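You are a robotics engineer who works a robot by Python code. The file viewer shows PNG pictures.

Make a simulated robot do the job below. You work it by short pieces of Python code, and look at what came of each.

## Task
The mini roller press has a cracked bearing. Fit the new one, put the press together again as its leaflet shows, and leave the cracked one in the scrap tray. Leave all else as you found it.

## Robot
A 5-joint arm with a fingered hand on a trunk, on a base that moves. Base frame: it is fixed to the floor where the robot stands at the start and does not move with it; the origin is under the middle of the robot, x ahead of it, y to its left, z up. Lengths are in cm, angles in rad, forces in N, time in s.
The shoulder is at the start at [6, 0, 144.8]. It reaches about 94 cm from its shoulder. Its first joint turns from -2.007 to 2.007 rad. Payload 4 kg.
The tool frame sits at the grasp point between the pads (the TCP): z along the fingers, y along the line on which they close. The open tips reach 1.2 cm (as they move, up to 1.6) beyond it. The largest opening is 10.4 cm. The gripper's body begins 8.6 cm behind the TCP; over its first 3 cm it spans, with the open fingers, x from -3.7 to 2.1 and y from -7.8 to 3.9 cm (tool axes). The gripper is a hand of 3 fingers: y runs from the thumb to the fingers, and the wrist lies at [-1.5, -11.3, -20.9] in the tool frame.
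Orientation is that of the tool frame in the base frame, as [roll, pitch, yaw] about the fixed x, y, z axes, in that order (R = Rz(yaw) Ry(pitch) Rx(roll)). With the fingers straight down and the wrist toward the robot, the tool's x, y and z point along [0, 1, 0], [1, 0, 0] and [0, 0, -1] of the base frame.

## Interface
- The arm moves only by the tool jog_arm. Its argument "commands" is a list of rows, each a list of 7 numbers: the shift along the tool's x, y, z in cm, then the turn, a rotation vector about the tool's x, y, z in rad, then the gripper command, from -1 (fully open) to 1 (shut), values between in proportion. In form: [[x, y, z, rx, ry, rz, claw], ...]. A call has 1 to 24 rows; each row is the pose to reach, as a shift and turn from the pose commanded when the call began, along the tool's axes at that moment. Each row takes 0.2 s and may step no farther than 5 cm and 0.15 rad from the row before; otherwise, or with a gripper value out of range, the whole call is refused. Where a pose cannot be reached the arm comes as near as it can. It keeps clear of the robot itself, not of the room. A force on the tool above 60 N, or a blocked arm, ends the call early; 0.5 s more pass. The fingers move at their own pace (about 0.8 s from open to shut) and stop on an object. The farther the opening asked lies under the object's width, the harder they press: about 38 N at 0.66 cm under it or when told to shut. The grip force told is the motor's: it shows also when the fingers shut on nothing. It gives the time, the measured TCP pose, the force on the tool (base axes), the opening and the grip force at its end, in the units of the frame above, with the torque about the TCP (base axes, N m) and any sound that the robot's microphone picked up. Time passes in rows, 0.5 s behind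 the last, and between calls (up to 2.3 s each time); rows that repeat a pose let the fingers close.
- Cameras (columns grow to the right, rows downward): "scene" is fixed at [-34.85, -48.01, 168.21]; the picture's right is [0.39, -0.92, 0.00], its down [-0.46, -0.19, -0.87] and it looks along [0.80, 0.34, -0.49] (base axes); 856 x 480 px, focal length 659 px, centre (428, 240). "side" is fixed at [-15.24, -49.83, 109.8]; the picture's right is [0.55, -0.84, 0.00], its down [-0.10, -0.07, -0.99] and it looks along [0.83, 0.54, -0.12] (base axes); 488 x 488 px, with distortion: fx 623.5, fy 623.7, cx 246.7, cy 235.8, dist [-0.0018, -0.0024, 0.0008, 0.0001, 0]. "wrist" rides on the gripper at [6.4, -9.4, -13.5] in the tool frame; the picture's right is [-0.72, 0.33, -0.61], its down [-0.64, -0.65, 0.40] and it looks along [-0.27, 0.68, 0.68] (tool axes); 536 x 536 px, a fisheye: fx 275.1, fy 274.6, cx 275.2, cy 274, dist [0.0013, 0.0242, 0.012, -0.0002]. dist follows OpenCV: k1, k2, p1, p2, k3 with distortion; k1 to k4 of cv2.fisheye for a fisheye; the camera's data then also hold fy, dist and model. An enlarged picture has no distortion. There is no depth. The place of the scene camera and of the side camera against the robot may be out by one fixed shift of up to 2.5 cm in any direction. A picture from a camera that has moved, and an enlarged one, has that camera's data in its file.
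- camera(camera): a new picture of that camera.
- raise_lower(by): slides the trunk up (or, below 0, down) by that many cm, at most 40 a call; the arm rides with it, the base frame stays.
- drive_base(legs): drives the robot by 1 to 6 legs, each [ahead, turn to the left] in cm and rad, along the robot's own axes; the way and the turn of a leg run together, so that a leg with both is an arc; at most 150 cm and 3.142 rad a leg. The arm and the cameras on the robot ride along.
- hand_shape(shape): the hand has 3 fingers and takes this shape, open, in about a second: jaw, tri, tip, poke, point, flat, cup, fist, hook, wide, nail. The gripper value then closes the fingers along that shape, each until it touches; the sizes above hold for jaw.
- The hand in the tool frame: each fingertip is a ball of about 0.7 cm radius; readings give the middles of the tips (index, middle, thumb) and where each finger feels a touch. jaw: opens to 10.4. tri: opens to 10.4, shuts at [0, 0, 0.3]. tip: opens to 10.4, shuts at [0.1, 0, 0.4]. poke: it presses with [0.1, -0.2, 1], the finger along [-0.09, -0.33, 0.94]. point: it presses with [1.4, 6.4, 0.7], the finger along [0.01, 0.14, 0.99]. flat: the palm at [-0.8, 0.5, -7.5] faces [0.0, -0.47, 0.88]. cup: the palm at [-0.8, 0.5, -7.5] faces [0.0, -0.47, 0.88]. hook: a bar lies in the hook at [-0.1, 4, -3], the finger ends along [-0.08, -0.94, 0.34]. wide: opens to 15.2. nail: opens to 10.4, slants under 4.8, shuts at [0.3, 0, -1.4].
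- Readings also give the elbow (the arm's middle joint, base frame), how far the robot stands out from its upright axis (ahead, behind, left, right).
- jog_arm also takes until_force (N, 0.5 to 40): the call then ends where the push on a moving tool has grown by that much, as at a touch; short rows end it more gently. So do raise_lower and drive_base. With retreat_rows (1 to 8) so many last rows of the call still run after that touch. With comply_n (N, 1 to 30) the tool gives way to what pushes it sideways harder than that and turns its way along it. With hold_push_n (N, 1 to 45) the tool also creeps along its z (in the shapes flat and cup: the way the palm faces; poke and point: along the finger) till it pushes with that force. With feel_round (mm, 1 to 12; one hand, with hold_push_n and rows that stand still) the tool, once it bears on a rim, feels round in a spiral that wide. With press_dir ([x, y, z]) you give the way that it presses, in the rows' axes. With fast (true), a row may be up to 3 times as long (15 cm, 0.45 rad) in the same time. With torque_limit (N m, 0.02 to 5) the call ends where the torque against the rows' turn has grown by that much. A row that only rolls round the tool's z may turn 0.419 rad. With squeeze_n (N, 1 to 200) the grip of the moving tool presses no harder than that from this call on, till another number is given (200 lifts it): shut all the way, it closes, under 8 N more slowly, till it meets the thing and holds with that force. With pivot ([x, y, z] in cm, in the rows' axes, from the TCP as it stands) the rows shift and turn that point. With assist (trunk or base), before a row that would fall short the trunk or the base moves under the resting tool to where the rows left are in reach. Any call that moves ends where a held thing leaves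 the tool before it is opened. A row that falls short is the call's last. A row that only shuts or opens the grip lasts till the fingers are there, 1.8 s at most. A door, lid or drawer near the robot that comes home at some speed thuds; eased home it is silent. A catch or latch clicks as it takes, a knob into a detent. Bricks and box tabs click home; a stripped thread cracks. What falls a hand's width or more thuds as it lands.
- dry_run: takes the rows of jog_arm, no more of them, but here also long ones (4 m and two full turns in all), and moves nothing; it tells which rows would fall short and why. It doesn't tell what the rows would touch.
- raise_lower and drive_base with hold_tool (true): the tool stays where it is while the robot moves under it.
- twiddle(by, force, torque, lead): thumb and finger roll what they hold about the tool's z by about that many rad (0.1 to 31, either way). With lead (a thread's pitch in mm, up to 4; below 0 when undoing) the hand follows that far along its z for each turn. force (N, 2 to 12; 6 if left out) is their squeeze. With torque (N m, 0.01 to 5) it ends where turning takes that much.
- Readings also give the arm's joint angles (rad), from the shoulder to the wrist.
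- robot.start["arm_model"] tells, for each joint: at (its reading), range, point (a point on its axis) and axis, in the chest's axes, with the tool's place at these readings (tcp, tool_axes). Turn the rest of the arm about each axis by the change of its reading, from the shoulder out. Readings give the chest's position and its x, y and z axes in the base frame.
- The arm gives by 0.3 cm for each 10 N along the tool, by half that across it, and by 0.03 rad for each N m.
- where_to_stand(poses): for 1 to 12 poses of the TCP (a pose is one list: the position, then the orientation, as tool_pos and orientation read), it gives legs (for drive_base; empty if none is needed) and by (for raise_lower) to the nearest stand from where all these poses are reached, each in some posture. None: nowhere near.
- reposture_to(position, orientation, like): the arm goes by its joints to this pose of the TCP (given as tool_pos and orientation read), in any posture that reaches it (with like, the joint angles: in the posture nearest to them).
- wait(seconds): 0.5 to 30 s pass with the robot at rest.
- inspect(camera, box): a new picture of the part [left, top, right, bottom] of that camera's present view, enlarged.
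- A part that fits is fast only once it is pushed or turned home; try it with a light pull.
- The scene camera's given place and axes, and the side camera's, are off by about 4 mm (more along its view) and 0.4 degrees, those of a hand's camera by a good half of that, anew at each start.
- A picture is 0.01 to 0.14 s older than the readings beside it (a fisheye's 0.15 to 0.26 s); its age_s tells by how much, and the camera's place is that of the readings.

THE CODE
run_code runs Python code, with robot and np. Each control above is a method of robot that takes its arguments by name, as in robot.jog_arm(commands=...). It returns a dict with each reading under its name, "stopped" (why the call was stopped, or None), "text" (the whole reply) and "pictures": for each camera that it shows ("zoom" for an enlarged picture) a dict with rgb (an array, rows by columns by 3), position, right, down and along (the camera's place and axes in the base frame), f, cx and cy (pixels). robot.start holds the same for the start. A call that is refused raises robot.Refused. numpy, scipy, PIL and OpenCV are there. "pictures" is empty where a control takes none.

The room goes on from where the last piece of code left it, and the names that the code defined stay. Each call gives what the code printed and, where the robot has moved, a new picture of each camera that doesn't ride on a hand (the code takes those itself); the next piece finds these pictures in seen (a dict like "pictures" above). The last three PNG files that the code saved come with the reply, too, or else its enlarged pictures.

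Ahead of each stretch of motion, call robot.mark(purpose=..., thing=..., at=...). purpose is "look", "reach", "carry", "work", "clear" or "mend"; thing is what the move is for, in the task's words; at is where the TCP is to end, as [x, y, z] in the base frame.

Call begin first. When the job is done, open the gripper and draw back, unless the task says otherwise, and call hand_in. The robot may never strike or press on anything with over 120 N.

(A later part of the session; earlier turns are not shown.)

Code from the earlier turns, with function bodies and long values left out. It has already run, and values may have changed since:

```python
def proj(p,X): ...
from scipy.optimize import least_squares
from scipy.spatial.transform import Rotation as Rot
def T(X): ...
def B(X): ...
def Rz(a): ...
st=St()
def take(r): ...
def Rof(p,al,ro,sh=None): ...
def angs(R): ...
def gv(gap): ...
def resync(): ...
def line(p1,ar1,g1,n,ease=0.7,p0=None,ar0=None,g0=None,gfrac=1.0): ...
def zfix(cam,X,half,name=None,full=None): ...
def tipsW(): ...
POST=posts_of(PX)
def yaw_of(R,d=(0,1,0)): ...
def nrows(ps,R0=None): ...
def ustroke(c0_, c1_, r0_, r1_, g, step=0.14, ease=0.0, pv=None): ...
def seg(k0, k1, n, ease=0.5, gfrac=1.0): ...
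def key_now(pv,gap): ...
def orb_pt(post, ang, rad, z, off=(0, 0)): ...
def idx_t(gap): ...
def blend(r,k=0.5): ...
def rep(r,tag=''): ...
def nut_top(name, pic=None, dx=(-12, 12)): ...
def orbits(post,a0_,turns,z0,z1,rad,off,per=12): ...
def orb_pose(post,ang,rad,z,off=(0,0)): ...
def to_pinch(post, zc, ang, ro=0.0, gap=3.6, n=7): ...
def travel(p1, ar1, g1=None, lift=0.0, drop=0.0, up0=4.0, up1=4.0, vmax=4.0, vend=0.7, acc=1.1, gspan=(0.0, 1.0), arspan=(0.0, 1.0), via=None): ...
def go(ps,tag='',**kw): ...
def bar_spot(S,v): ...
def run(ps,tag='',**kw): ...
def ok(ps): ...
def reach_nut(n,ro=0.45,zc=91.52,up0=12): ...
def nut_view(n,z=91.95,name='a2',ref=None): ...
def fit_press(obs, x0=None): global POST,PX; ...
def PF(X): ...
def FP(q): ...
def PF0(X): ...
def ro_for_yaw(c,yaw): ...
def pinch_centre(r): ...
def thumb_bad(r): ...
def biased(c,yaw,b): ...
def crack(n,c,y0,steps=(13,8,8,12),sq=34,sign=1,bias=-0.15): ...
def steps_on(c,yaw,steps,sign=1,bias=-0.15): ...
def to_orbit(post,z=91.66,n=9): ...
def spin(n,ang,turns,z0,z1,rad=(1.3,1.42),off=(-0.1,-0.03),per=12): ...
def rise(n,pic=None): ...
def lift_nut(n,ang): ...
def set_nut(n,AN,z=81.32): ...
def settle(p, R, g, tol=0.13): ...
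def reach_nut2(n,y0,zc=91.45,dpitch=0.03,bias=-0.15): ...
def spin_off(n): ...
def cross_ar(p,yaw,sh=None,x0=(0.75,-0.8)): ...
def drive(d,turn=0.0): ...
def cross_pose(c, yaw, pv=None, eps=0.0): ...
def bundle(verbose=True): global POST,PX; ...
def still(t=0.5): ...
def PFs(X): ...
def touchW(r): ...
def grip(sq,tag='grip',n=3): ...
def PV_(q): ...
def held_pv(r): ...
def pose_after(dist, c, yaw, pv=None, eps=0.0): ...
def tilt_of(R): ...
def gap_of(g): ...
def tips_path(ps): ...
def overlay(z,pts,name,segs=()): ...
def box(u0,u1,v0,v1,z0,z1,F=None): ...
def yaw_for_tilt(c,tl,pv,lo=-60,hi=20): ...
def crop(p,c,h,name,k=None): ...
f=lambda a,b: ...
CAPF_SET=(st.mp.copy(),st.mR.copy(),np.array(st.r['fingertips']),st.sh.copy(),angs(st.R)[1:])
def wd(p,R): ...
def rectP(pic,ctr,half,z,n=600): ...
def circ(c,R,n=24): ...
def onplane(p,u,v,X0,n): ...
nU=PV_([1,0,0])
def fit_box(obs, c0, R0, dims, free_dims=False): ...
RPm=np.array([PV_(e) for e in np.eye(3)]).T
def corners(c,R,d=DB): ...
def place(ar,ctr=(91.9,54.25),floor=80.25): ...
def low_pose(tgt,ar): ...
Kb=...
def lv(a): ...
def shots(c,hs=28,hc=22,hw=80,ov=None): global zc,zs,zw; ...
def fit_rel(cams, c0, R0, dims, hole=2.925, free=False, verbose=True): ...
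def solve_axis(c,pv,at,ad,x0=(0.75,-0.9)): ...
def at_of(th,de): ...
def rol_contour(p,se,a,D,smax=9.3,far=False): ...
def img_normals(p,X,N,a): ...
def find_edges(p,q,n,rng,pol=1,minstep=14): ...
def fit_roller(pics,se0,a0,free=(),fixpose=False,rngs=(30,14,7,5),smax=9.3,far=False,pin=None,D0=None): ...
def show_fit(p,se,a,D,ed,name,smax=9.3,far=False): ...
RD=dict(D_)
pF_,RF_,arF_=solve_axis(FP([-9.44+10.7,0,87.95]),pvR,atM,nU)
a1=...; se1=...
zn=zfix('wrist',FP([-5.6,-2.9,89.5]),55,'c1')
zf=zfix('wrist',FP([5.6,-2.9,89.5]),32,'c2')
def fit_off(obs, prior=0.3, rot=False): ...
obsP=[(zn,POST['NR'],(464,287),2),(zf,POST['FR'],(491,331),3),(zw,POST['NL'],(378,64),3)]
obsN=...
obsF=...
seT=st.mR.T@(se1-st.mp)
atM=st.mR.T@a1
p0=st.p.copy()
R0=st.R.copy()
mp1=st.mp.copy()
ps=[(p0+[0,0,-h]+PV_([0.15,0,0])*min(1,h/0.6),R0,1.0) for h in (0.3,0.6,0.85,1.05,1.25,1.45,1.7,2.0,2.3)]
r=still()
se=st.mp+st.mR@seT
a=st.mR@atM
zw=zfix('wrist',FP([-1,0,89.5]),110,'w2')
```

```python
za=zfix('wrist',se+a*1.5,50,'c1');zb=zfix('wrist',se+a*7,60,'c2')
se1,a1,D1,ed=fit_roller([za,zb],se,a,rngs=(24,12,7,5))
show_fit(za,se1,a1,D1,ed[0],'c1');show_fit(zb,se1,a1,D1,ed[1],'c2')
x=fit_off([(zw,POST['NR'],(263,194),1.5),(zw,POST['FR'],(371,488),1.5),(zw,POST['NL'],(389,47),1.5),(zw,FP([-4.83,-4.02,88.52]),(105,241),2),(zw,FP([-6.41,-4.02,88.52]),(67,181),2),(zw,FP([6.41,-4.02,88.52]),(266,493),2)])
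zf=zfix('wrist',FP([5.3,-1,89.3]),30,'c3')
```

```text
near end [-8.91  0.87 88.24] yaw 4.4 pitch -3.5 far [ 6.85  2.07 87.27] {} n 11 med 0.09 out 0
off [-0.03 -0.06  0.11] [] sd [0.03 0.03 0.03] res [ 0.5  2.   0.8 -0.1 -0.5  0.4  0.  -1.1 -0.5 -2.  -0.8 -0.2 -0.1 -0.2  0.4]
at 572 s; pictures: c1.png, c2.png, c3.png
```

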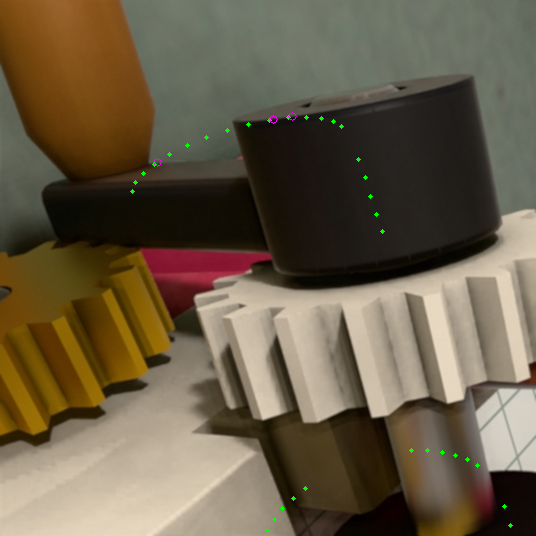

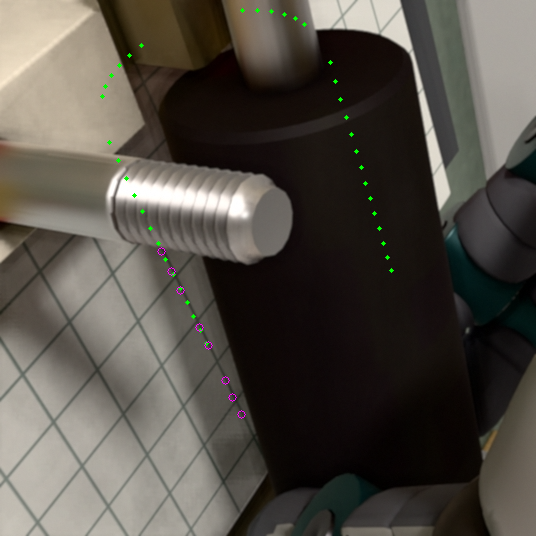

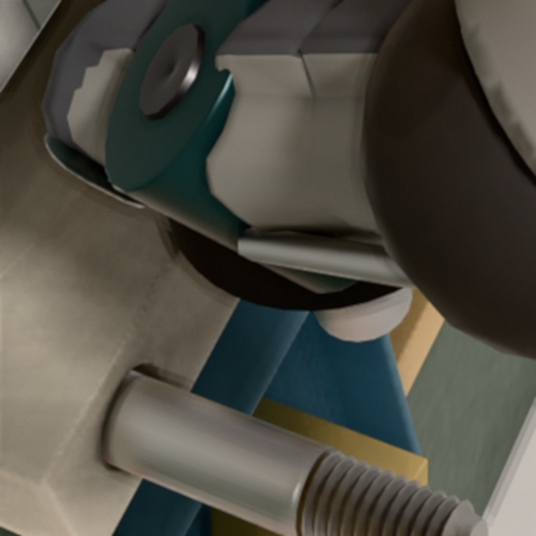

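```python
piv0=se+a*10.7
best=None
for pt in (3,5,7):
    a1=a+np.array([0,0,-np.radians(pt)]);a1/=np.linalg.norm(a1);s1=piv0-a1*10.8
    res_=fit_roller([za,zb],s1,a1,rngs=(24,12,7,5))
    n=sum(e[2].sum() for e in res_[3])
    if best is None or n>best[0]: best=(n,res_)
se1,a1,D1,ed=best[1]
show_fit(za,se1,a1,D1,ed[0],'c1');show_fit(zb,se1,a1,D1,ed[1],'c2')
zg=zfix('wrist',FP([-7.6,0.3,86.0]),32,'c3')
```

```text
near end [-9.29  1.33 89.58] yaw -7.3 pitch 0.5 far [ 6.41 -0.68 89.71] {} n 41 med 0.17 out 1
near end [-9.29  1.32 89.59] yaw -7.3 pitch 0.4 far [ 6.41 -0.68 89.71] {} n 41 med 0.19 out 1
near end [-9.08  2.15 88.94] yaw -13.3 pitch 5.2 far [ 6.26 -1.48 90.37] {} n 41 med 0.76 out 3
at 572 s; pictures: c1.png, c2.png, c3.png
```

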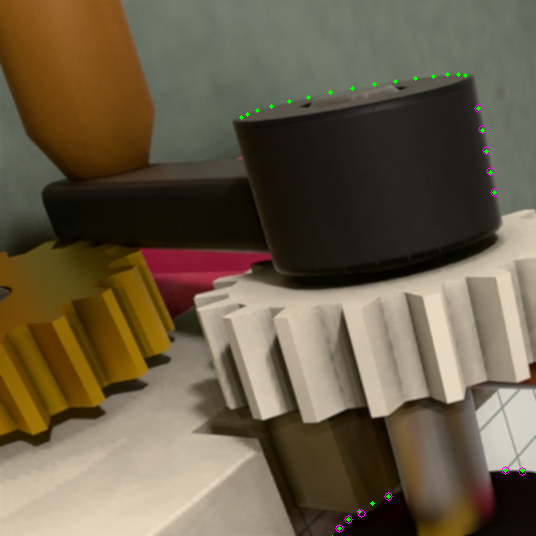

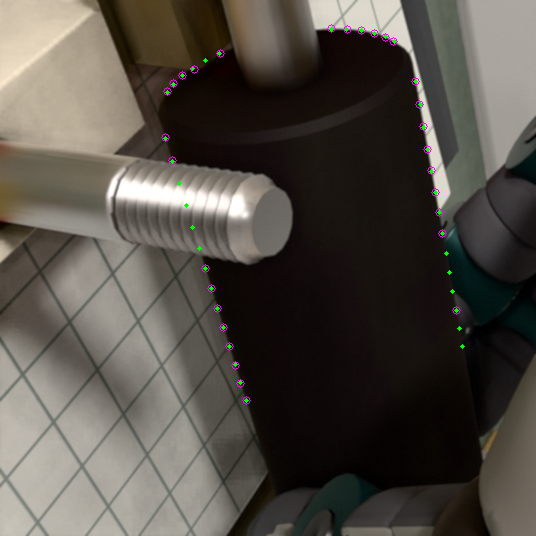

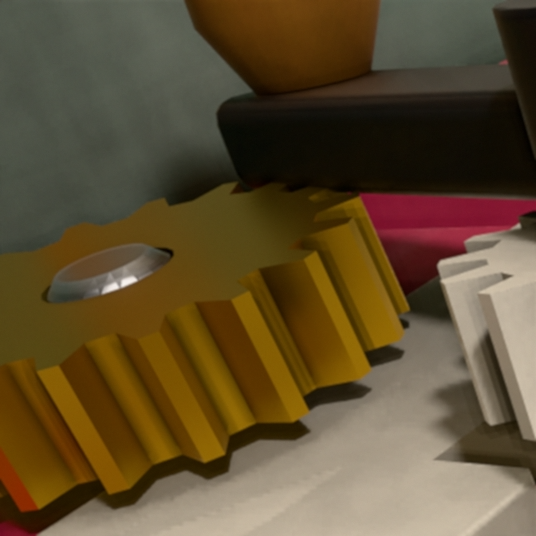

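```python
robot.mark(purpose='mend',thing='top roller',at=[float(x) for x in pF_])
def rol_now(show=True,guess=None):
    global seT,atM,za,zb
    se=st.mp+st.mR@seT;a=st.mR@atM
    za=zfix('wrist',se+a*1.5,52,'c1');zb=zfix('wrist',se+a*7,60,'c2');best=None;piv0=se+a*10.7
    import io,contextlib
    for dy in (0,3.5,7,-3.5,-7):
      for dp in (0,2.5,-2.5):
        a1=Rot.from_rotvec([0,0,np.radians(dy)]).as_matrix()@a+np.array([0,0,np.radians(dp)]);a1/=np.linalg.norm(a1)
        buf=io.StringIO()
        try:
            with contextlib.redirect_stdout(buf): res_=fit_roller([za,zb],piv0-a1*10.7,a1,rngs=(24,12,6,3))
        except Exception as e: continue
        n=0
        for p,(E,nn,g) in zip((za,zb),res_[3]):
            X,N=rol_contour(p,res_[0],res_[1],res_[2]);n+=(np.abs(((proj(p,X)-E)*nn).sum(1))[g]<0.8).sum()
        if best is None or n>best[0]: best=(n,res_,buf.getvalue())
        if best[0]>=44: break
      if best and best[0]>=44: break
    se1,a1,D1,ed=best[1];print(best[0],best[2].strip())
    show_fit(za,se1,a1,D1,ed[0],'c1');show_fit(zb,se1,a1,D1,ed[1],'c2')
    seT=st.mR.T@(se1-st.mp);atM=st.mR.T@a1
    print('  at near bearing',PF(se1+a1*3.82).round(2),'at far bearing',PF(se1+a1*15.06).round(2),'body ends',PF(se1+a1*4.73)[0].round(2),PF(se1+a1*14.15)[0].round(2))
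    return se1,a1
seT=st.mR.T@(se1-st.mp);atM=st.mR.T@a1
resync();p0=st.p+[0,0,0.1];R0=st.R.copy();mp1=st.mp.copy()
r=run([(p0+PV_([-0.1,0,0]),R0,1.0),(p0+PV_([-0.2,0,0]),R0,1.0)],'ease')
r=still();print((st.mp-mp1)@RPm,r['fingertips'],T(r['mean force']),T(r['wrist_torque']))
se1,a1=rol_now()
zw=zfix('wrist',FP([-1,0,89.5]),110,'w2')
```

```text
ease t 572.3 | T [67.04 49.31 90.14] err [ 0.15 -0.02  0.05] [ 3. -2. -0.] | F [-1.2  2.1 -3.9] M [ 0.09 -0.06 -0.11] gap 2.14 ff 28.2 touch [[0.33, 1.62, 0.3], [-0.93, 1.3, 0.43], [0.12, -1.76, 0.25]]
[-0.08 -0.2   0.07] [[0.42, 1.89, 0.39], [-0.97, 1.88, 0.44], [-0.3, -2.09, 0.1]] [-2.27 -0.63 -2.99] [ 0.03 -0.02 -0.04]
45 near end [-9.41  0.19 90.1 ] yaw -2.0 pitch -0.7 far [ 6.41 -0.35 89.91] {} n 47 med 0.32 out 0
  at near bearing [-5.6   0.06 90.05] at far bearing [ 5.64 -0.33 89.92] body ends -4.69 4.73
at 573 s; pictures: scene, side, c1.png, c2.png, w2.png
```

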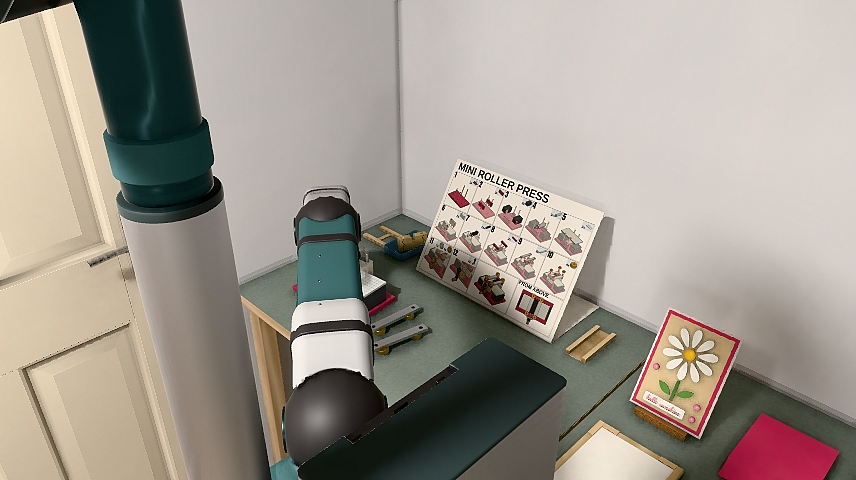

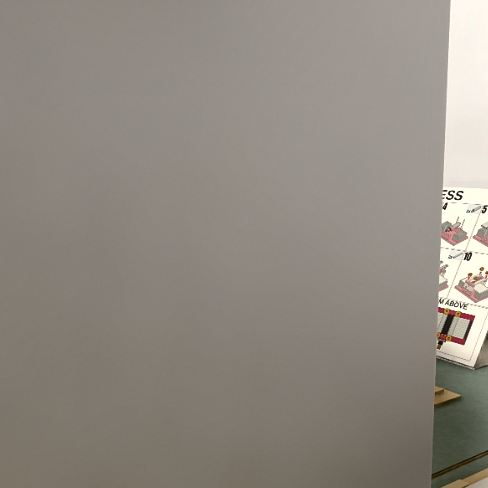

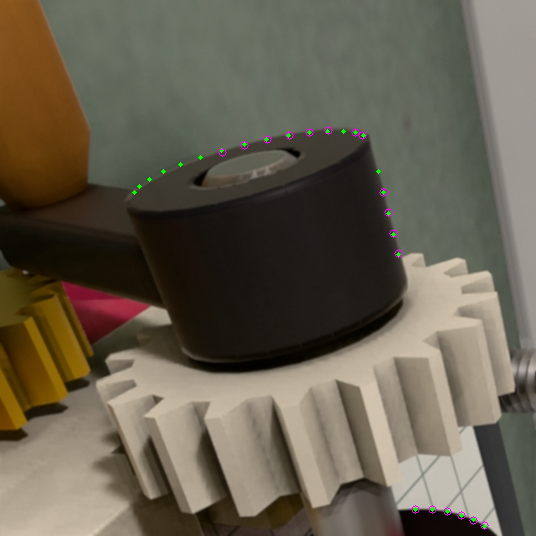

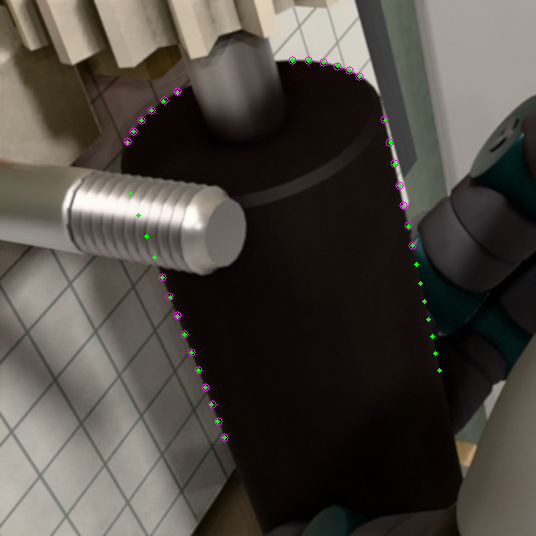

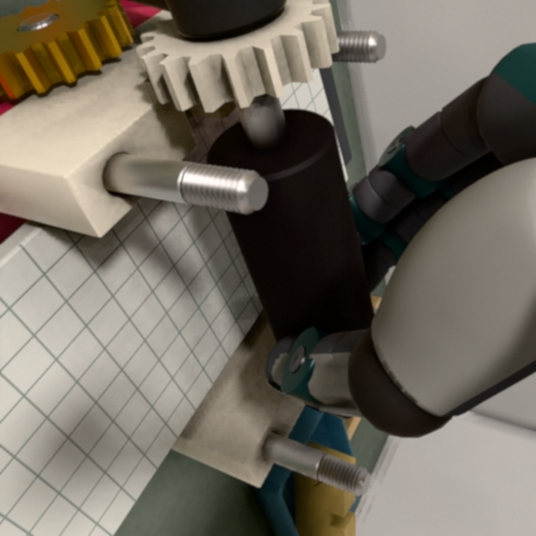

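```python
mp1=st.mp.copy();p0=st.p.copy();R0=st.R.copy()
r=run([(p0+PV_([-0.08,0.03,0]),R0,1.0)],'ease',squeeze_n=13)
r=still();print((st.mp-mp1)@RPm,r['fingertips'],T(r['mean force']),T(r['contact_force']),T(r['wrist_torque']),r['finger_force'])
se1,a1=rol_now()
zw=zfix('wrist',FP([-1,0,89.5]),110,'w2')
```

```text
ease t 574.4 | T [66.84 49.3  90.13] err [ 0.01 -0.05  0.02] [2. 0. 2.] | F [ 0.4  1.  -3.9] M [-0.01 -0.07  0.02] gap 2.46 ff 13.1 touch [[0.46, 1.44, 0.35], [-0.9, 1.4, 0.48], [-0.2, -1.71, 0.28]]
[-0.17  0.16  0.07] [[0.46, 1.89, 0.42], [-0.97, 1.88, 0.44], [-0.27, -2.24, 0.27]] [ 0.37 -0.57 -3.16] [ 0.2  -0.24 -4.8 ] [ 0.02 -0.07 -0.02] 13.0
numpy/_core/fromnumeric.py:3860: RuntimeWarning: Mean of empty slice.
  return _methods._mean(a, axis=axis, dtype=dtype,
numpy/_core/_methods.py:144: RuntimeWarning: invalid value encountered in scalar divide
  ret = ret.dtype.type(ret / rcount)
39 near end [-9.56 -0.32 89.26] yaw 1.0 pitch 3.4 far [ 6.24 -0.04 90.19] {} n 41 med 0.2 out 0
  at near bearing [-5.74 -0.25 89.48] at far bearing [ 5.47 -0.05 90.14] body ends -4.84 4.57
at 575 s; pictures: scene, side, c1.png, c2.png, w2.png
```

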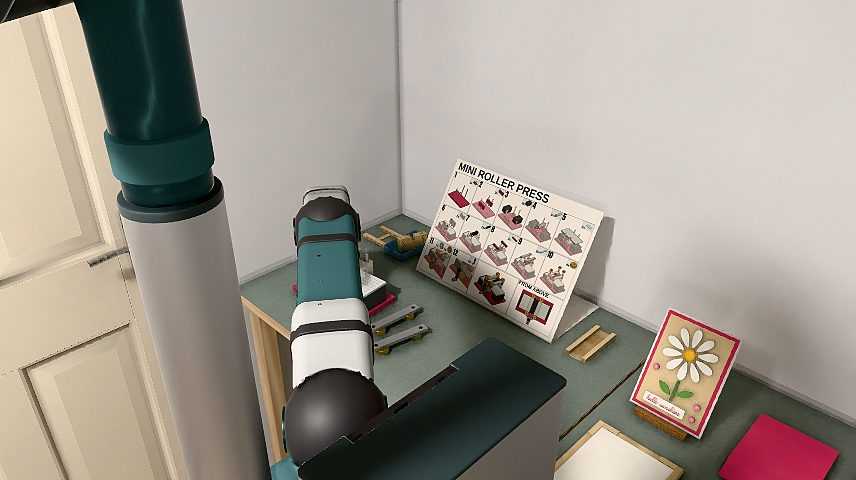

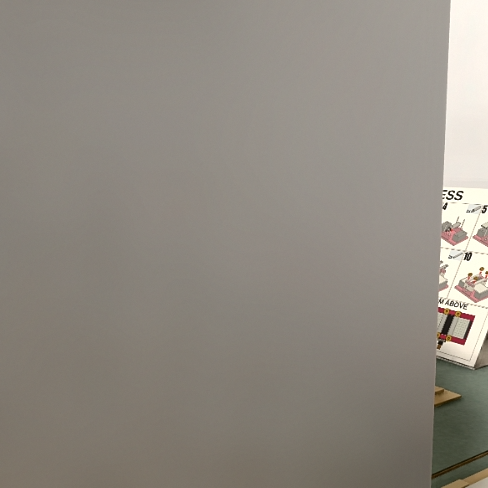

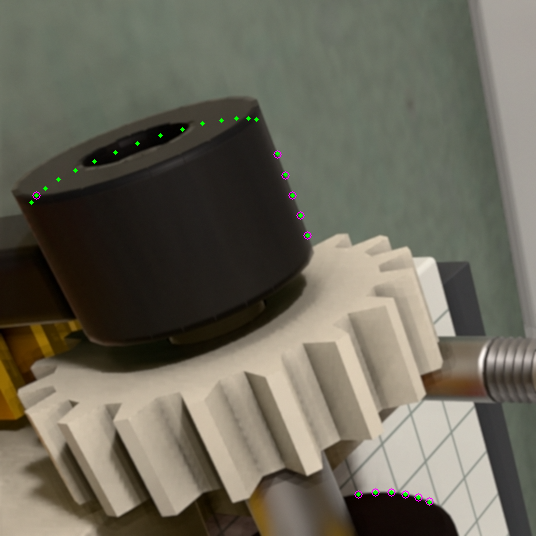

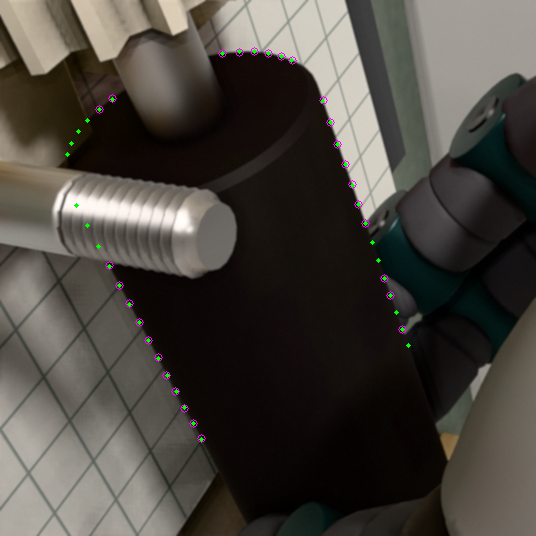

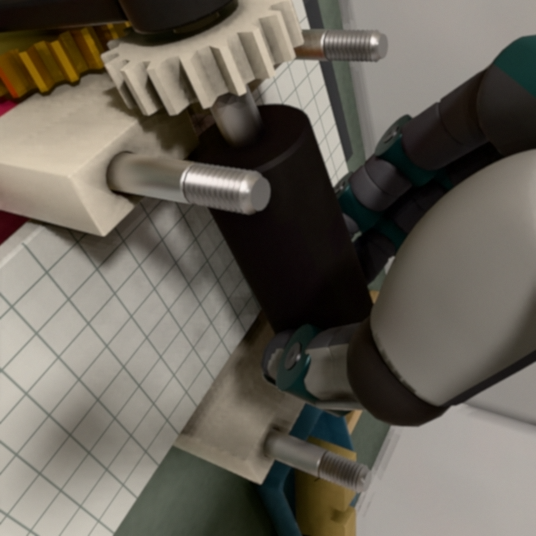

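```python
robot.mark(purpose='work',thing='top roller',at=[float(x) for x in pF_])
p0=st.p.copy();R0=st.R.copy();mp1=st.mp.copy()
ps=[(p0+[0,0,-h]+PV_([0.04,0.06,0])*min(1,h/0.4),R0,1.0) for h in (0.25,0.5,0.75,1.0,1.2,1.4,1.6,1.75,1.9,2.05)]
r=run(ps,'lower',until_force=4.5)
r=still();print((st.mp-mp1)@RPm,r['fingertips'],touchW(r),T(r['mean force']),T(r['wrist_torque']))
zg=zfix('wrist',FP([-7.3,0,86.8]),55,'c3');zw=zfix('wrist',FP([-1,0,88.5]),110,'w2');zb=zfix('wrist',FP([-5,0,88.3]),40,'c2')
```

```text
lower t 577.2 | T [66.9  49.42 88.25] err [0.04 0.02 0.17] [1. 0. 4.] | F [-0.2 -0.3  0. ] M [ 0.04 -0.04  0.06] gap 2.52 ff 12.9 touch [[0.51, 1.43, 0.3], [-0.93, 1.4, 0.57], [-0.04, -1.77, 0.22]]
[ 0.05  0.11 -1.89] [[0.46, 1.89, 0.42], [-0.97, 1.88, 0.44], [-0.1, -2.16, 0.37]] [[0.93, 1.69, 87.58], [2.16, 1.64, 88.28], [1.48, -1.48, 88.25]] [ 0.25 -0.34 -0.4 ] [-0.02 -0.03  0.05]
at 578 s; pictures: scene, side, c3.png, w2.png, c2.png
```

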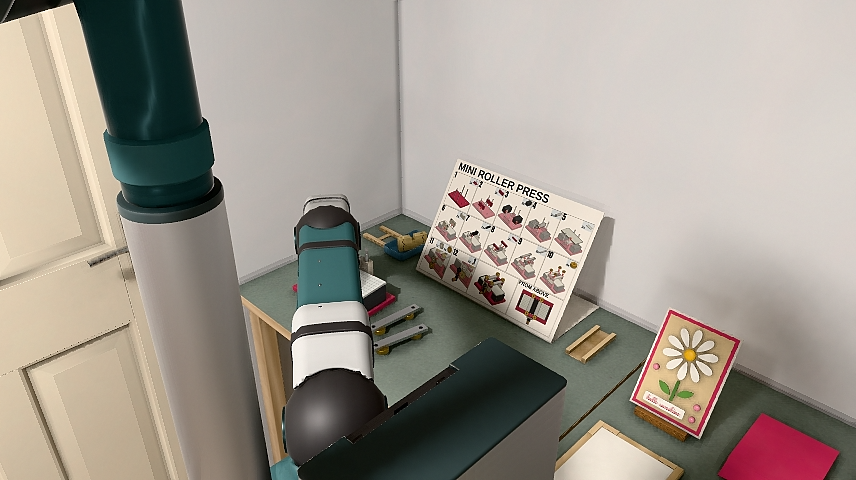

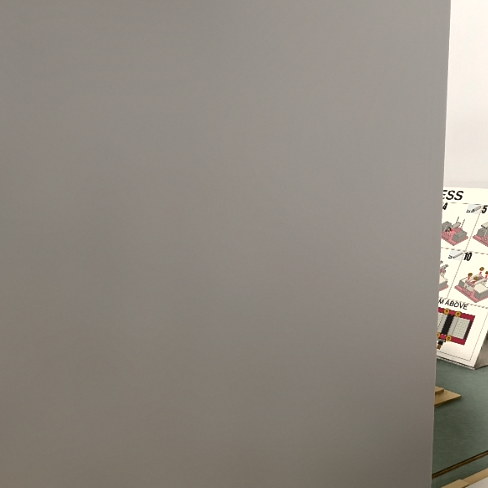

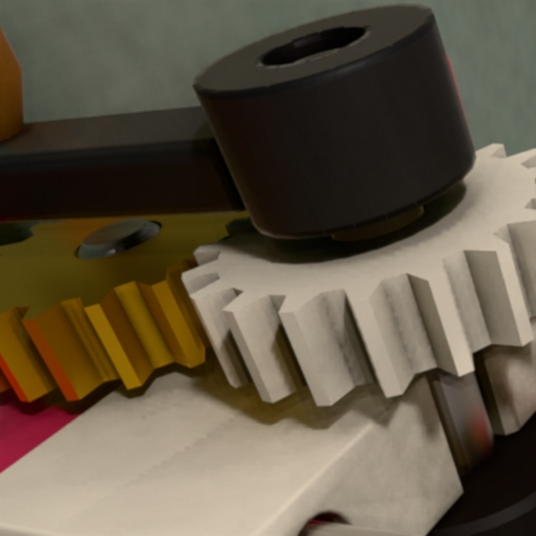

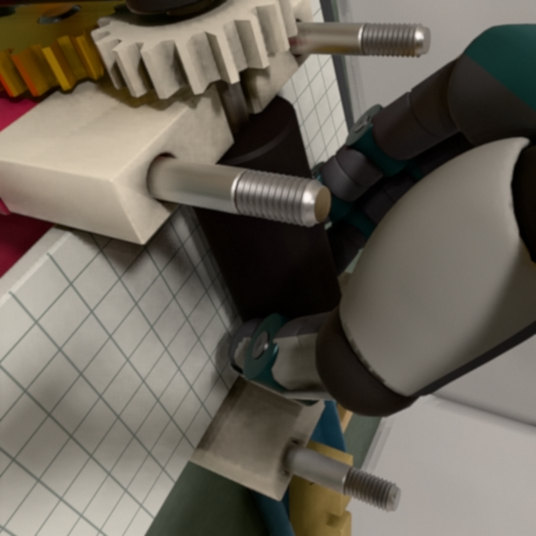

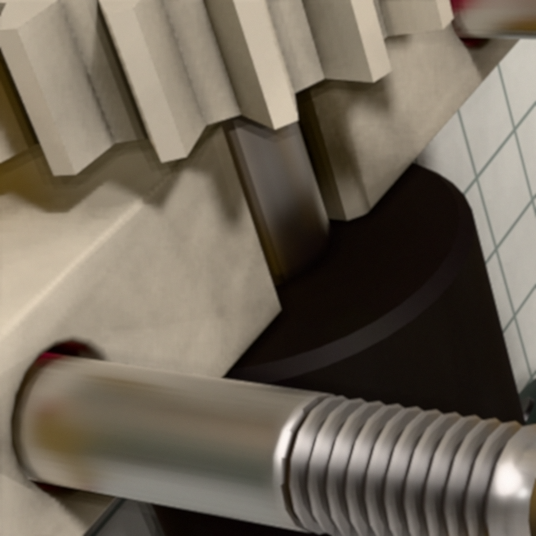

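```python
robot.mark(purpose='clear',thing='top roller',at=[float(x) for x in st.p+[0,0,6]])
resync();p0=st.p.copy();R0=st.R.copy()
r=run([(p0+[0,0,0.05],R0,gv(3.0)),(p0+[0,0,0.15],R0,gv(3.8)),(p0+[0,0,0.3],R0,gv(4.3))],'open')
r=still();print(r['fingertips'],touchW(r),T(r['mean force']))
se=FP([-9.5,-0.1,87.8]);seT=st.mR.T@(se-st.mp);atM=st.mR.T@nU
zg=zfix('wrist',FP([-7.3,0,86.8]),55,'c3');zw=zfix('wrist',FP([-1,0,88.5]),110,'w2');zb=zfix('wrist',FP([-5,0,88.3]),40,'c2')
```

```text
open t 579.1 | T [66.86 49.28 88.48] err [-0.03 -0.12 -0.06] [ 0. -0. -2.] | F [-0.9 -0.1 -0.7] M [-0.01 -0.    0.04] gap 4.15 ff 0.0 touch None
[[0.58, 2.89, 0.41], [-1.13, 2.73, 0.42], [-0.04, -2.99, 0.3]] [] [ 0.48 -0.16 -0.07]
at 580 s; pictures: scene, side, c3.png, w2.png, c2.png
```

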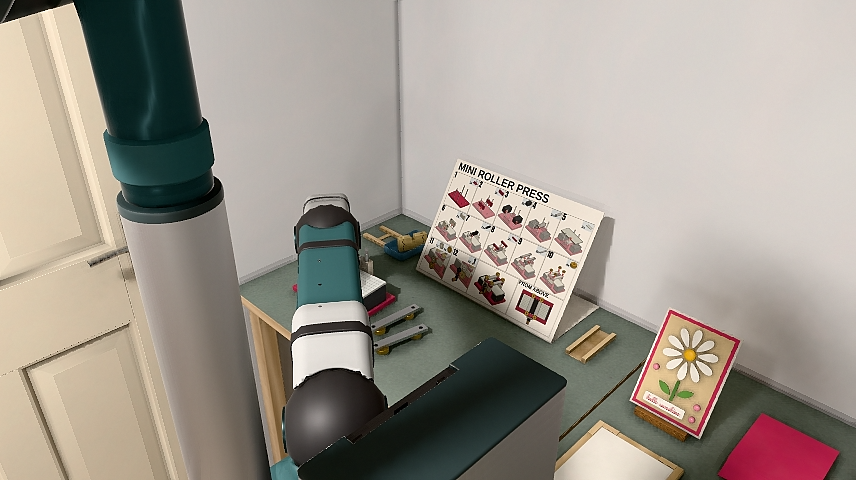

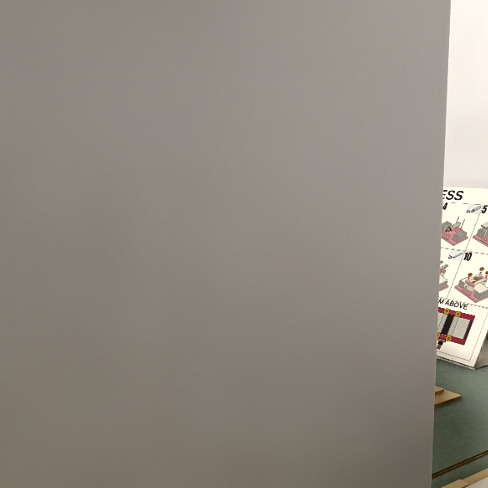

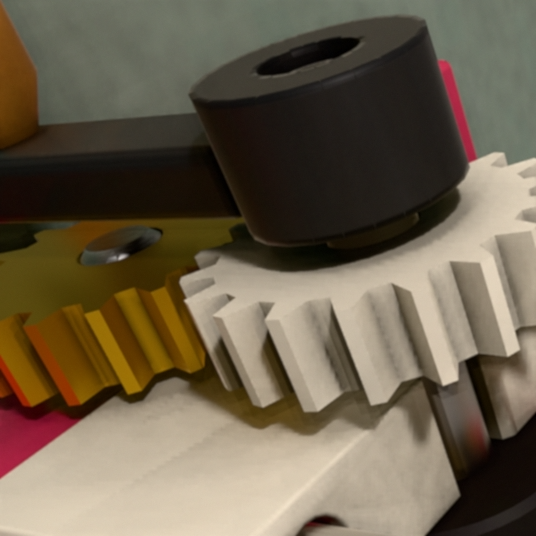

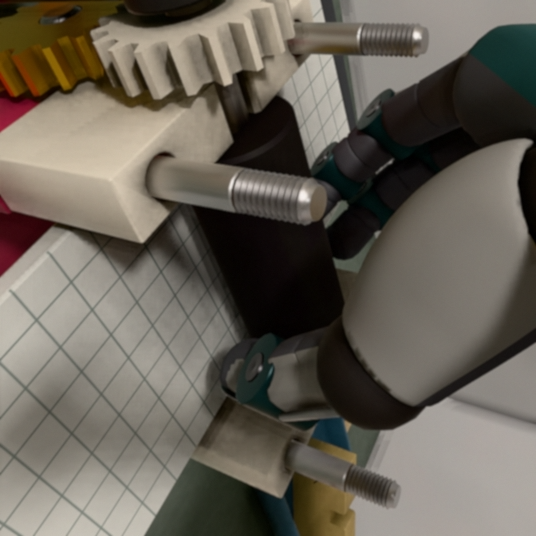

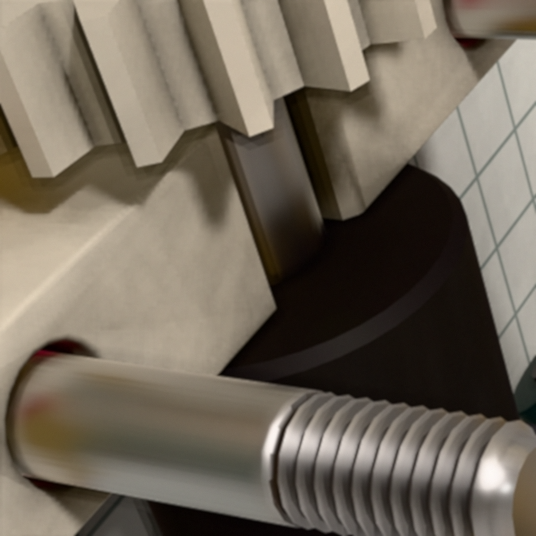

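```python
p0=st.p.copy();ar0=angs(st.R)[1:]
ps=line(p0+[0,0,7.2]+PV_([0.3,-1.0,0]),ar0,gv(7.0),6,ease=0.7)
ps=[(p,R,gv(4.3) if i<2 else g) for i,(p,R,g) in enumerate(ps)]
ps=[(p0+(p-p0)*np.array([1,1,1.])-PV_([0,1,0])*((p-p0)@PV_([0,1,0]))*(1 if i<3 else 0),R,g) for i,(p,R,g) in enumerate(ps)]
ps=[(p,Rof(p,*ar0),g) for p,R,g in ps]
r=run(ps,'up')
r=robot.hand_shape(shape='tip');take(r);st.g=-1.0
r=still()
za=zfix('wrist',FP([-6,0,87.8]),48,'c1');zb=zfix('wrist',FP([2.5,0,88]),50,'c2');zw=zfix('wrist',FP([-1,0,88.5]),110,'w2')
overlay(zw,list(POST.values()),'w2',box(-6.41,-4.83,-4.02,4.02,84.72,88.52)+box(4.83,6.41,-4.02,4.02,84.72,88.52))
```

```text
up t 581.3 | T [67.39 48.39 95.64] err [ 0.17  0.04 -0.05] [-1. -1.  2.] | F [-0.3 -0.   1. ] M [-0.01  0.04 -0.02] gap 7.01 ff 0.1 touch None
at 583 s; pictures: scene, side, c1.png, c2.png, w2.png
```

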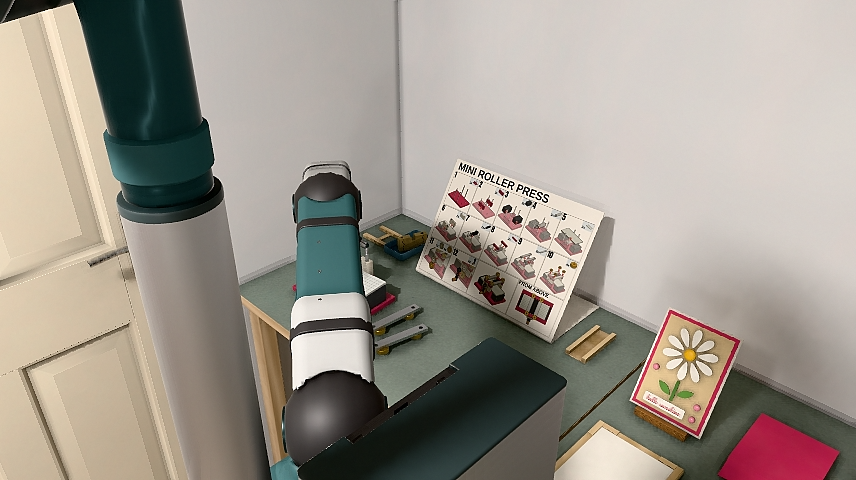

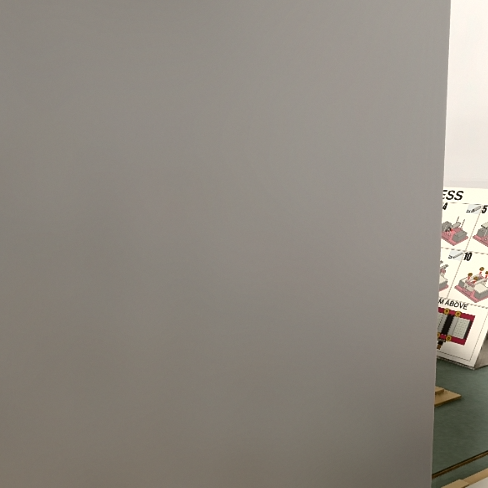

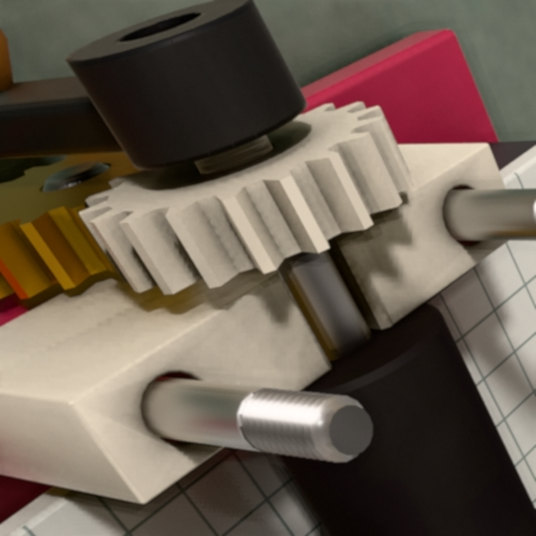

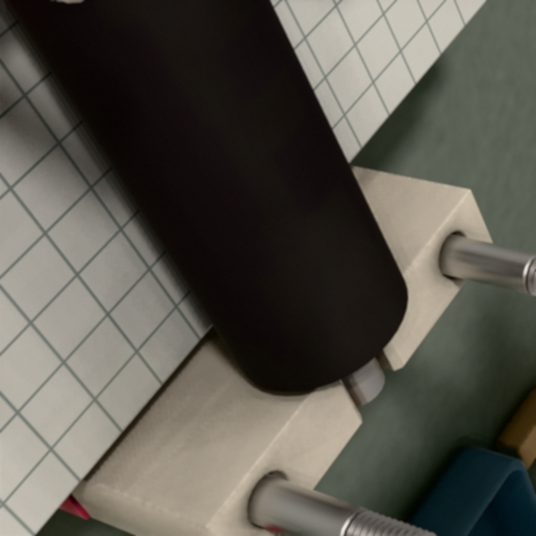

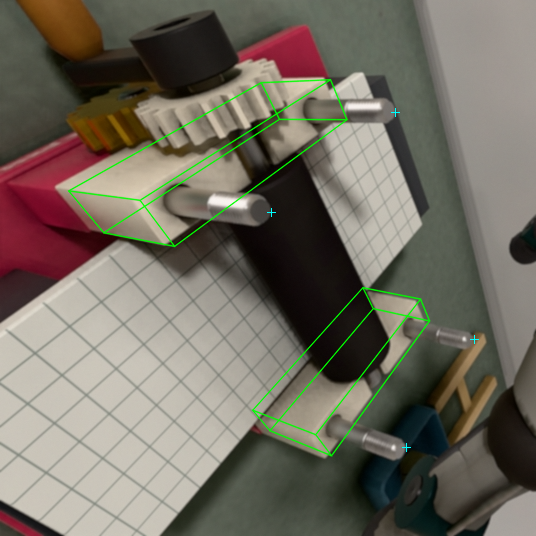

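```python
x=fit_off([(za,POST['NR'],(352,430),3),(zw,POST['FR'],(400,449),1.5),(zw,POST['NL'],(389,110),1.5),(zw,POST['FL'],(469,340),1.5),(za,FP([-4.83,-4.02,88.52]),(142,504),5),(zb,FP([4.83,4.02,88.52]),(470,189),4)])
RD0=dict(RD)
o=RPm@x[:3]
for s_ in (6.5,9,12,13.5):
    zsol=[]
    for zc_ in np.arange(87.5,88.4,0.02):
        se=FP([-9.44,0,zc_])+o;X,N=rol_contour(zb,se,nU,dict(RD,sb=s_-0.6),s_+0.25);X,N=X[:28],N[:28];q,n=img_normals(zb,X,N,nU);E,g=find_edges(zb,q,n,12)
        if g[14:].sum()>3 and g[:14].sum()>3: zsol.append((abs((((q-E)*n).sum(1))[:14][g[:14]].mean()-(((q-E)*n).sum(1))[14:][g[14:]].mean()),zc_))
    if zsol: print('s',s_,'axis z',round(min(zsol)[1],2))
def set_centre(S): return S[0]+S[1]@((S[2][0]+S[2][2])/2)
cCF=set_centre(CAPF_SET);yCF=yaw_of(CAPF_SET[1])-90;print(T(cCF),yCF)
PVW=np.array([0.0,-0.08,0.40])
p1,R1,ar1=cross_pose(cCF+[0,0,3.2],yCF,PVW)
robot.mark(purpose='reach',thing='far red cap',at=[float(x) for x in p1-[0,0,3.2]])
ps=travel(p1,ar1,gv(9.3),lift=0.0,drop=0.5,up0=2.0,up1=9.0,vmax=4.4,vend=0.7,acc=1.1)
if ok(ps):
    r=go(ps,'to cap')
    r=still();print(T(tipsW()).round(2))
    CAPD=np.array([1.6,8.04,1.21])
    def capbox(c,yaw,ztop): return box(-0.8,0.8,-4.02,4.02,-1.21,0,lambda q:np.r_[c[:2],ztop]+B(Rz(np.radians(yaw))@np.array(q)))
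    zw=zfix('wrist',cCF+B([1.5,0,0]),75,'w2');overlay(zw,[],'o',capbox(cCF,yCF,82.03))
```

```text
off [-0.17 -0.22 -0.06] [] sd [0.04 0.04 0.06] res [-0.1  0.4  0.2 -0.2 -0.2  0.2  0.3 -0.4 -0.3  0.4  0.4 -1.  -0.6 -0.7 -0.2]
s 9 axis z 87.78
s 12 axis z 87.78
s 13.5 axis z 87.74
[68.54  8.46 81.64] -21.373244332642074
to cap t 585.9 | T [68.28  8.64 85.16] err [-0.02  0.    0.03] [ 1. -2. -1.] | F [ 0.5 -0.  -0.1] M [ 0.    0.02 -0.01] gap 9.45 ff 0.0 touch None
[[70.48 13.6  84.89]
 [65.69  9.34 89.11]
 [66.42  3.43 84.82]]
at 586 s; pictures: scene, side, w2.png, o.png
```

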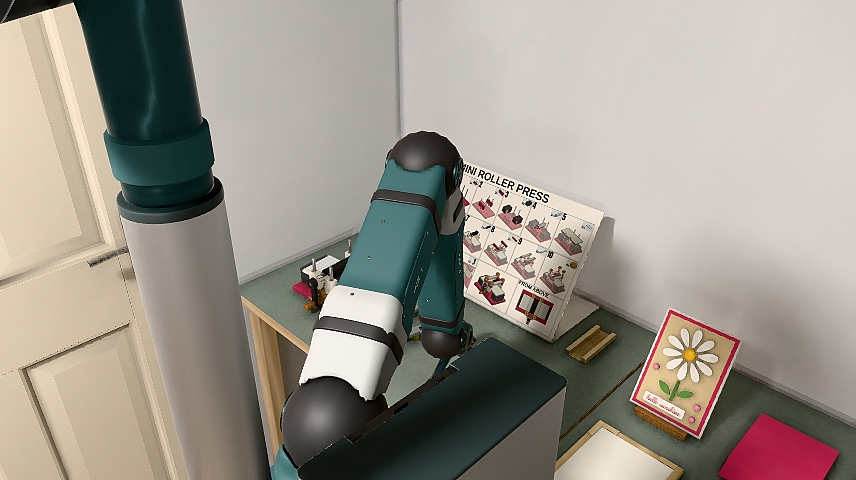

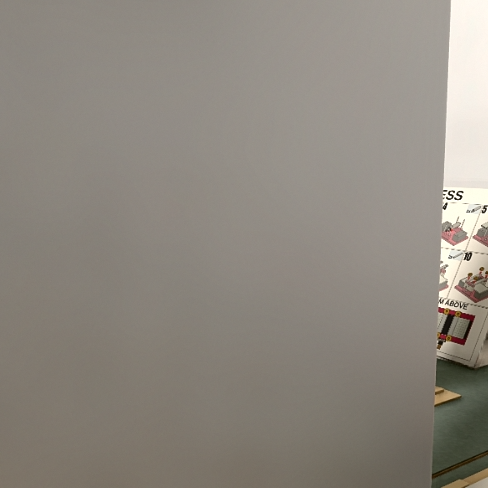

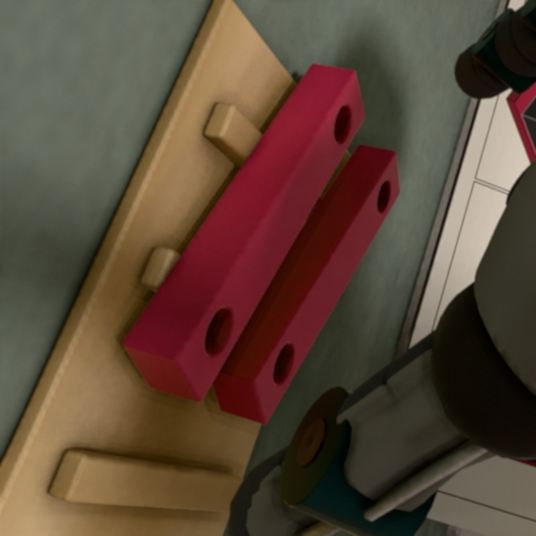

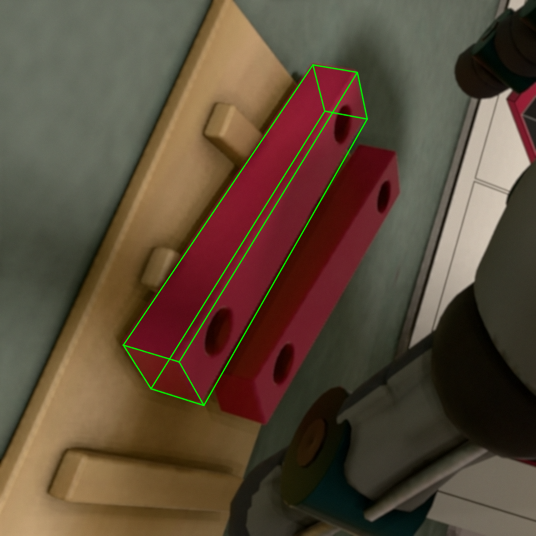

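```python
PLATE_Z=zw
p1,R1,ar1=cross_pose(np.r_[cCF[:2],81.55]+B([0,0.03,0]),yCF,np.array([0.0,-0.08,0.43]))
ps=line(p1,ar1,gv(8.9),5,ease=0.6)
r=run(ps,'down',until_force=3)
print(T(tipsW()).round(2),r.get('touch'))
pc=pinch_centre(r);print(T(pc-cCF))
if not r['stopped'] and abs(pc[2]-81.58)<0.18:
    r=grip(9);print(T(tipsW()).round(2),r['touch'],r['fingertips'])
    robot.mark(purpose='carry',thing='far red cap',at=[float(x) for x in FP([5.4,0,89.5])])
    p0=st.p.copy();R0=st.R.copy()
    r=run([(p0+[0,0,h],R0,1.0) for h in (0.3,0.8,1.5,2.4)],'lift',until_force=4)
    r=still();print(r['fingertips'],r['touch'],T(r['mean force']))
    zw=zfix('wrist',pinch_centre(r),62,'w2')
```

```text
down t 588.1 | T [68.05  8.57 81.96] err [-0.24 -0.1   0.1 ] [ 4. -6.  1.] | F [-0.7 -0.3  0.2] M [-0.01  0.03 -0.02] gap 8.98 ff 0.0 touch None
[[70.18 13.17 81.65]
 [65.47  9.07 85.94]
 [66.35  3.58 81.74]] None
[-0.28 -0.08  0.05]
grip t 589.2 | T [68.04  8.58 81.96] err [-0.13 -0.04  0.05] [ 2. -3.  1.] | F [ 0.2  0.  -0.2] M [ 0.02 -0.02 -0.04] gap 7.84 ff 9.1 touch [[-0.04, 3.92, 0.43], None, [-0.04, -4.13, 0.33]]
[[69.91 12.61 81.64]
 [65.24  9.25 86.15]
 [66.56  4.1  81.67]] [[-0.04, 3.92, 0.43], None, [-0.04, -4.13, 0.33]] [[0.04, 4.43, 0.45], [-0.89, -0.37, -4.99], [0.0, -4.72, 0.36]]
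lift t 590.6 | T [68.03  8.88 84.31] err [-0.08  0.28 -0.02] [ 1. -2.  0.] | F [-0.  -0.2 -0.4] M [-0.01  0.02 -0.03] gap 7.63 ff 9.0 touch [[-0.01, 3.92, 0.41], None, [-0.05, -4.14, 0.28]]
[[0.04, 4.43, 0.45], [-0.87, -0.26, -5.9], [0.01, -4.63, 0.29]] [[0.03, 3.85, 0.38], None, [-0.04, -4.12, 0.27]] [ 0.14  0.   -0.41]
at 591 s; pictures: scene, side, w2.png
```

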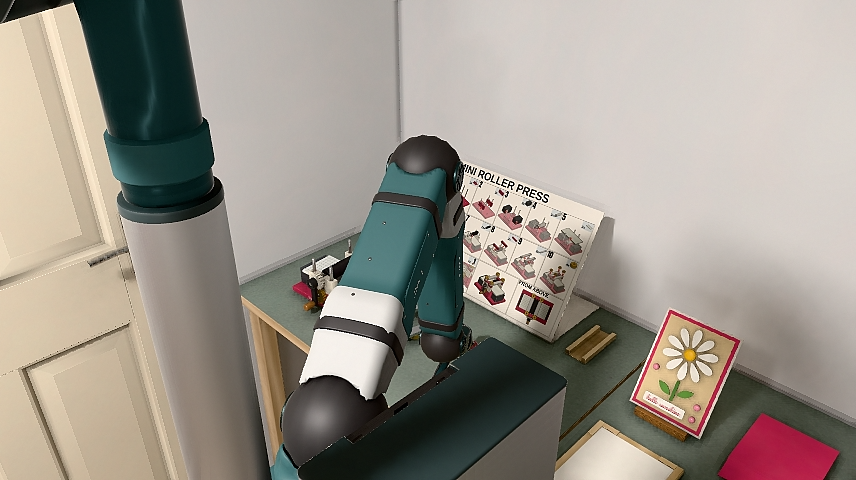

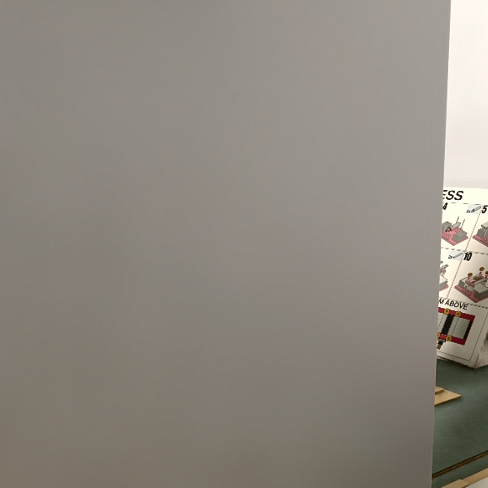

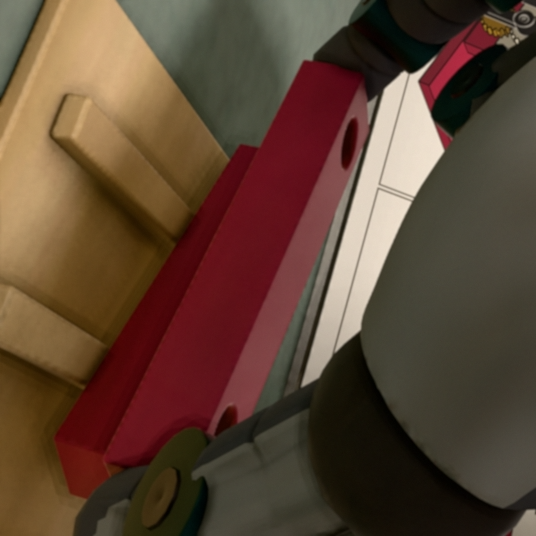

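```python
def fit_held(obs,cT0,RT0,dims,hole,pri=(0.25,0.05,0.25),rpri=(0.08,0.02,0.02),holeaxis=1):
    # pose of the held part in the tool frame from wrist-picture points; priors in the part's axes
    def un(x): return cT0+RT0@x[:3],RT0@Rot.from_rotvec(x[3:]).as_matrix()
    def f(x):
        c,R=un(x);out=[x[:3]/np.array(pri),x[3:]/np.array(rpri)]
        for p,mp,mR,s,uv,sg in obs:
            if len(s)==2:
                q=np.zeros(3);q[holeaxis]=s[0]*hole;q[2]=s[1]*dims[2]/2
            else: q=np.array(s)*np.array(dims)/2
            out.append((proj(p,mp+mR@(c+R@q))[0]-uv)/sg)
        return np.concatenate(out)
    o=least_squares(f,np.zeros(6));cov=np.linalg.inv(o.jac.T@o.jac)
    print('d',o.x[:3].round(2),np.degrees(o.x[3:]).round(1),'sd',np.sqrt(np.diag(cov))[:3].round(2),'res',o.fun[6:].round(1));return un(o.x)
Rc=np.array([B(e) for e in Rz(np.radians(yCF)).T]).T
mpG=st.mp-[0,0,2.35]
RT_=st.mR.T@Rc;cT=np.array([0.0,-0.12,0.40])+RT_@np.array([0.28,0,-0.17]);DB=CAPD.copy()
ob=[(zw,st.mp,st.mR,s,uv,3) for s,uv in [((-1,1,-1),(305,60)),((-1,1,1),(364,71)),((-1,-1,-1),(103,457)),((1,1),(350,144)),((1,1,1),(371,124))]]
cT,RT_=fit_held(ob,cT,RT_,DB,2.925,rpri=(0.03,0.12,0.03))
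overlay(zw,[st.mp+st.mR@(cT+RT_@np.array([0,s*2.925,0.6])) for s in (1,-1)],'o',Kb())
def solve_part(cw,cT,RT_,axis,ad,x0=(0.7,-0.95)):
    return solve_axis(cw,cT,RT_[:,axis],ad,x0)
nV=PV_([0,1,0])
pH,RH,arH=solve_part(FP([5.62,-0.1,93.6]),cT,RT_,1,nV)
print(arH,wd(pH,RH),'roll of cap',np.degrees(Rot.from_matrix(RPm.T@RH@RT_).as_rotvec()).round(1))
print(wd(pH-[0,0,4.5],RH))
```

```text
d [ 0.39 -0.03 -0.24] [ 0.4 -0.4  1.8] sd [0.08 0.05 0.04] res [-0.6 -0.4  0.4 -0.6  0.3 -0.3  0.  -0.6  0.1  1.4]
[ 0.66 -0.96] 67.00922896214661 roll of cap [-0.   3.4 -0. ]
67.60795710521218
at 591 s; pictures: o.png
```

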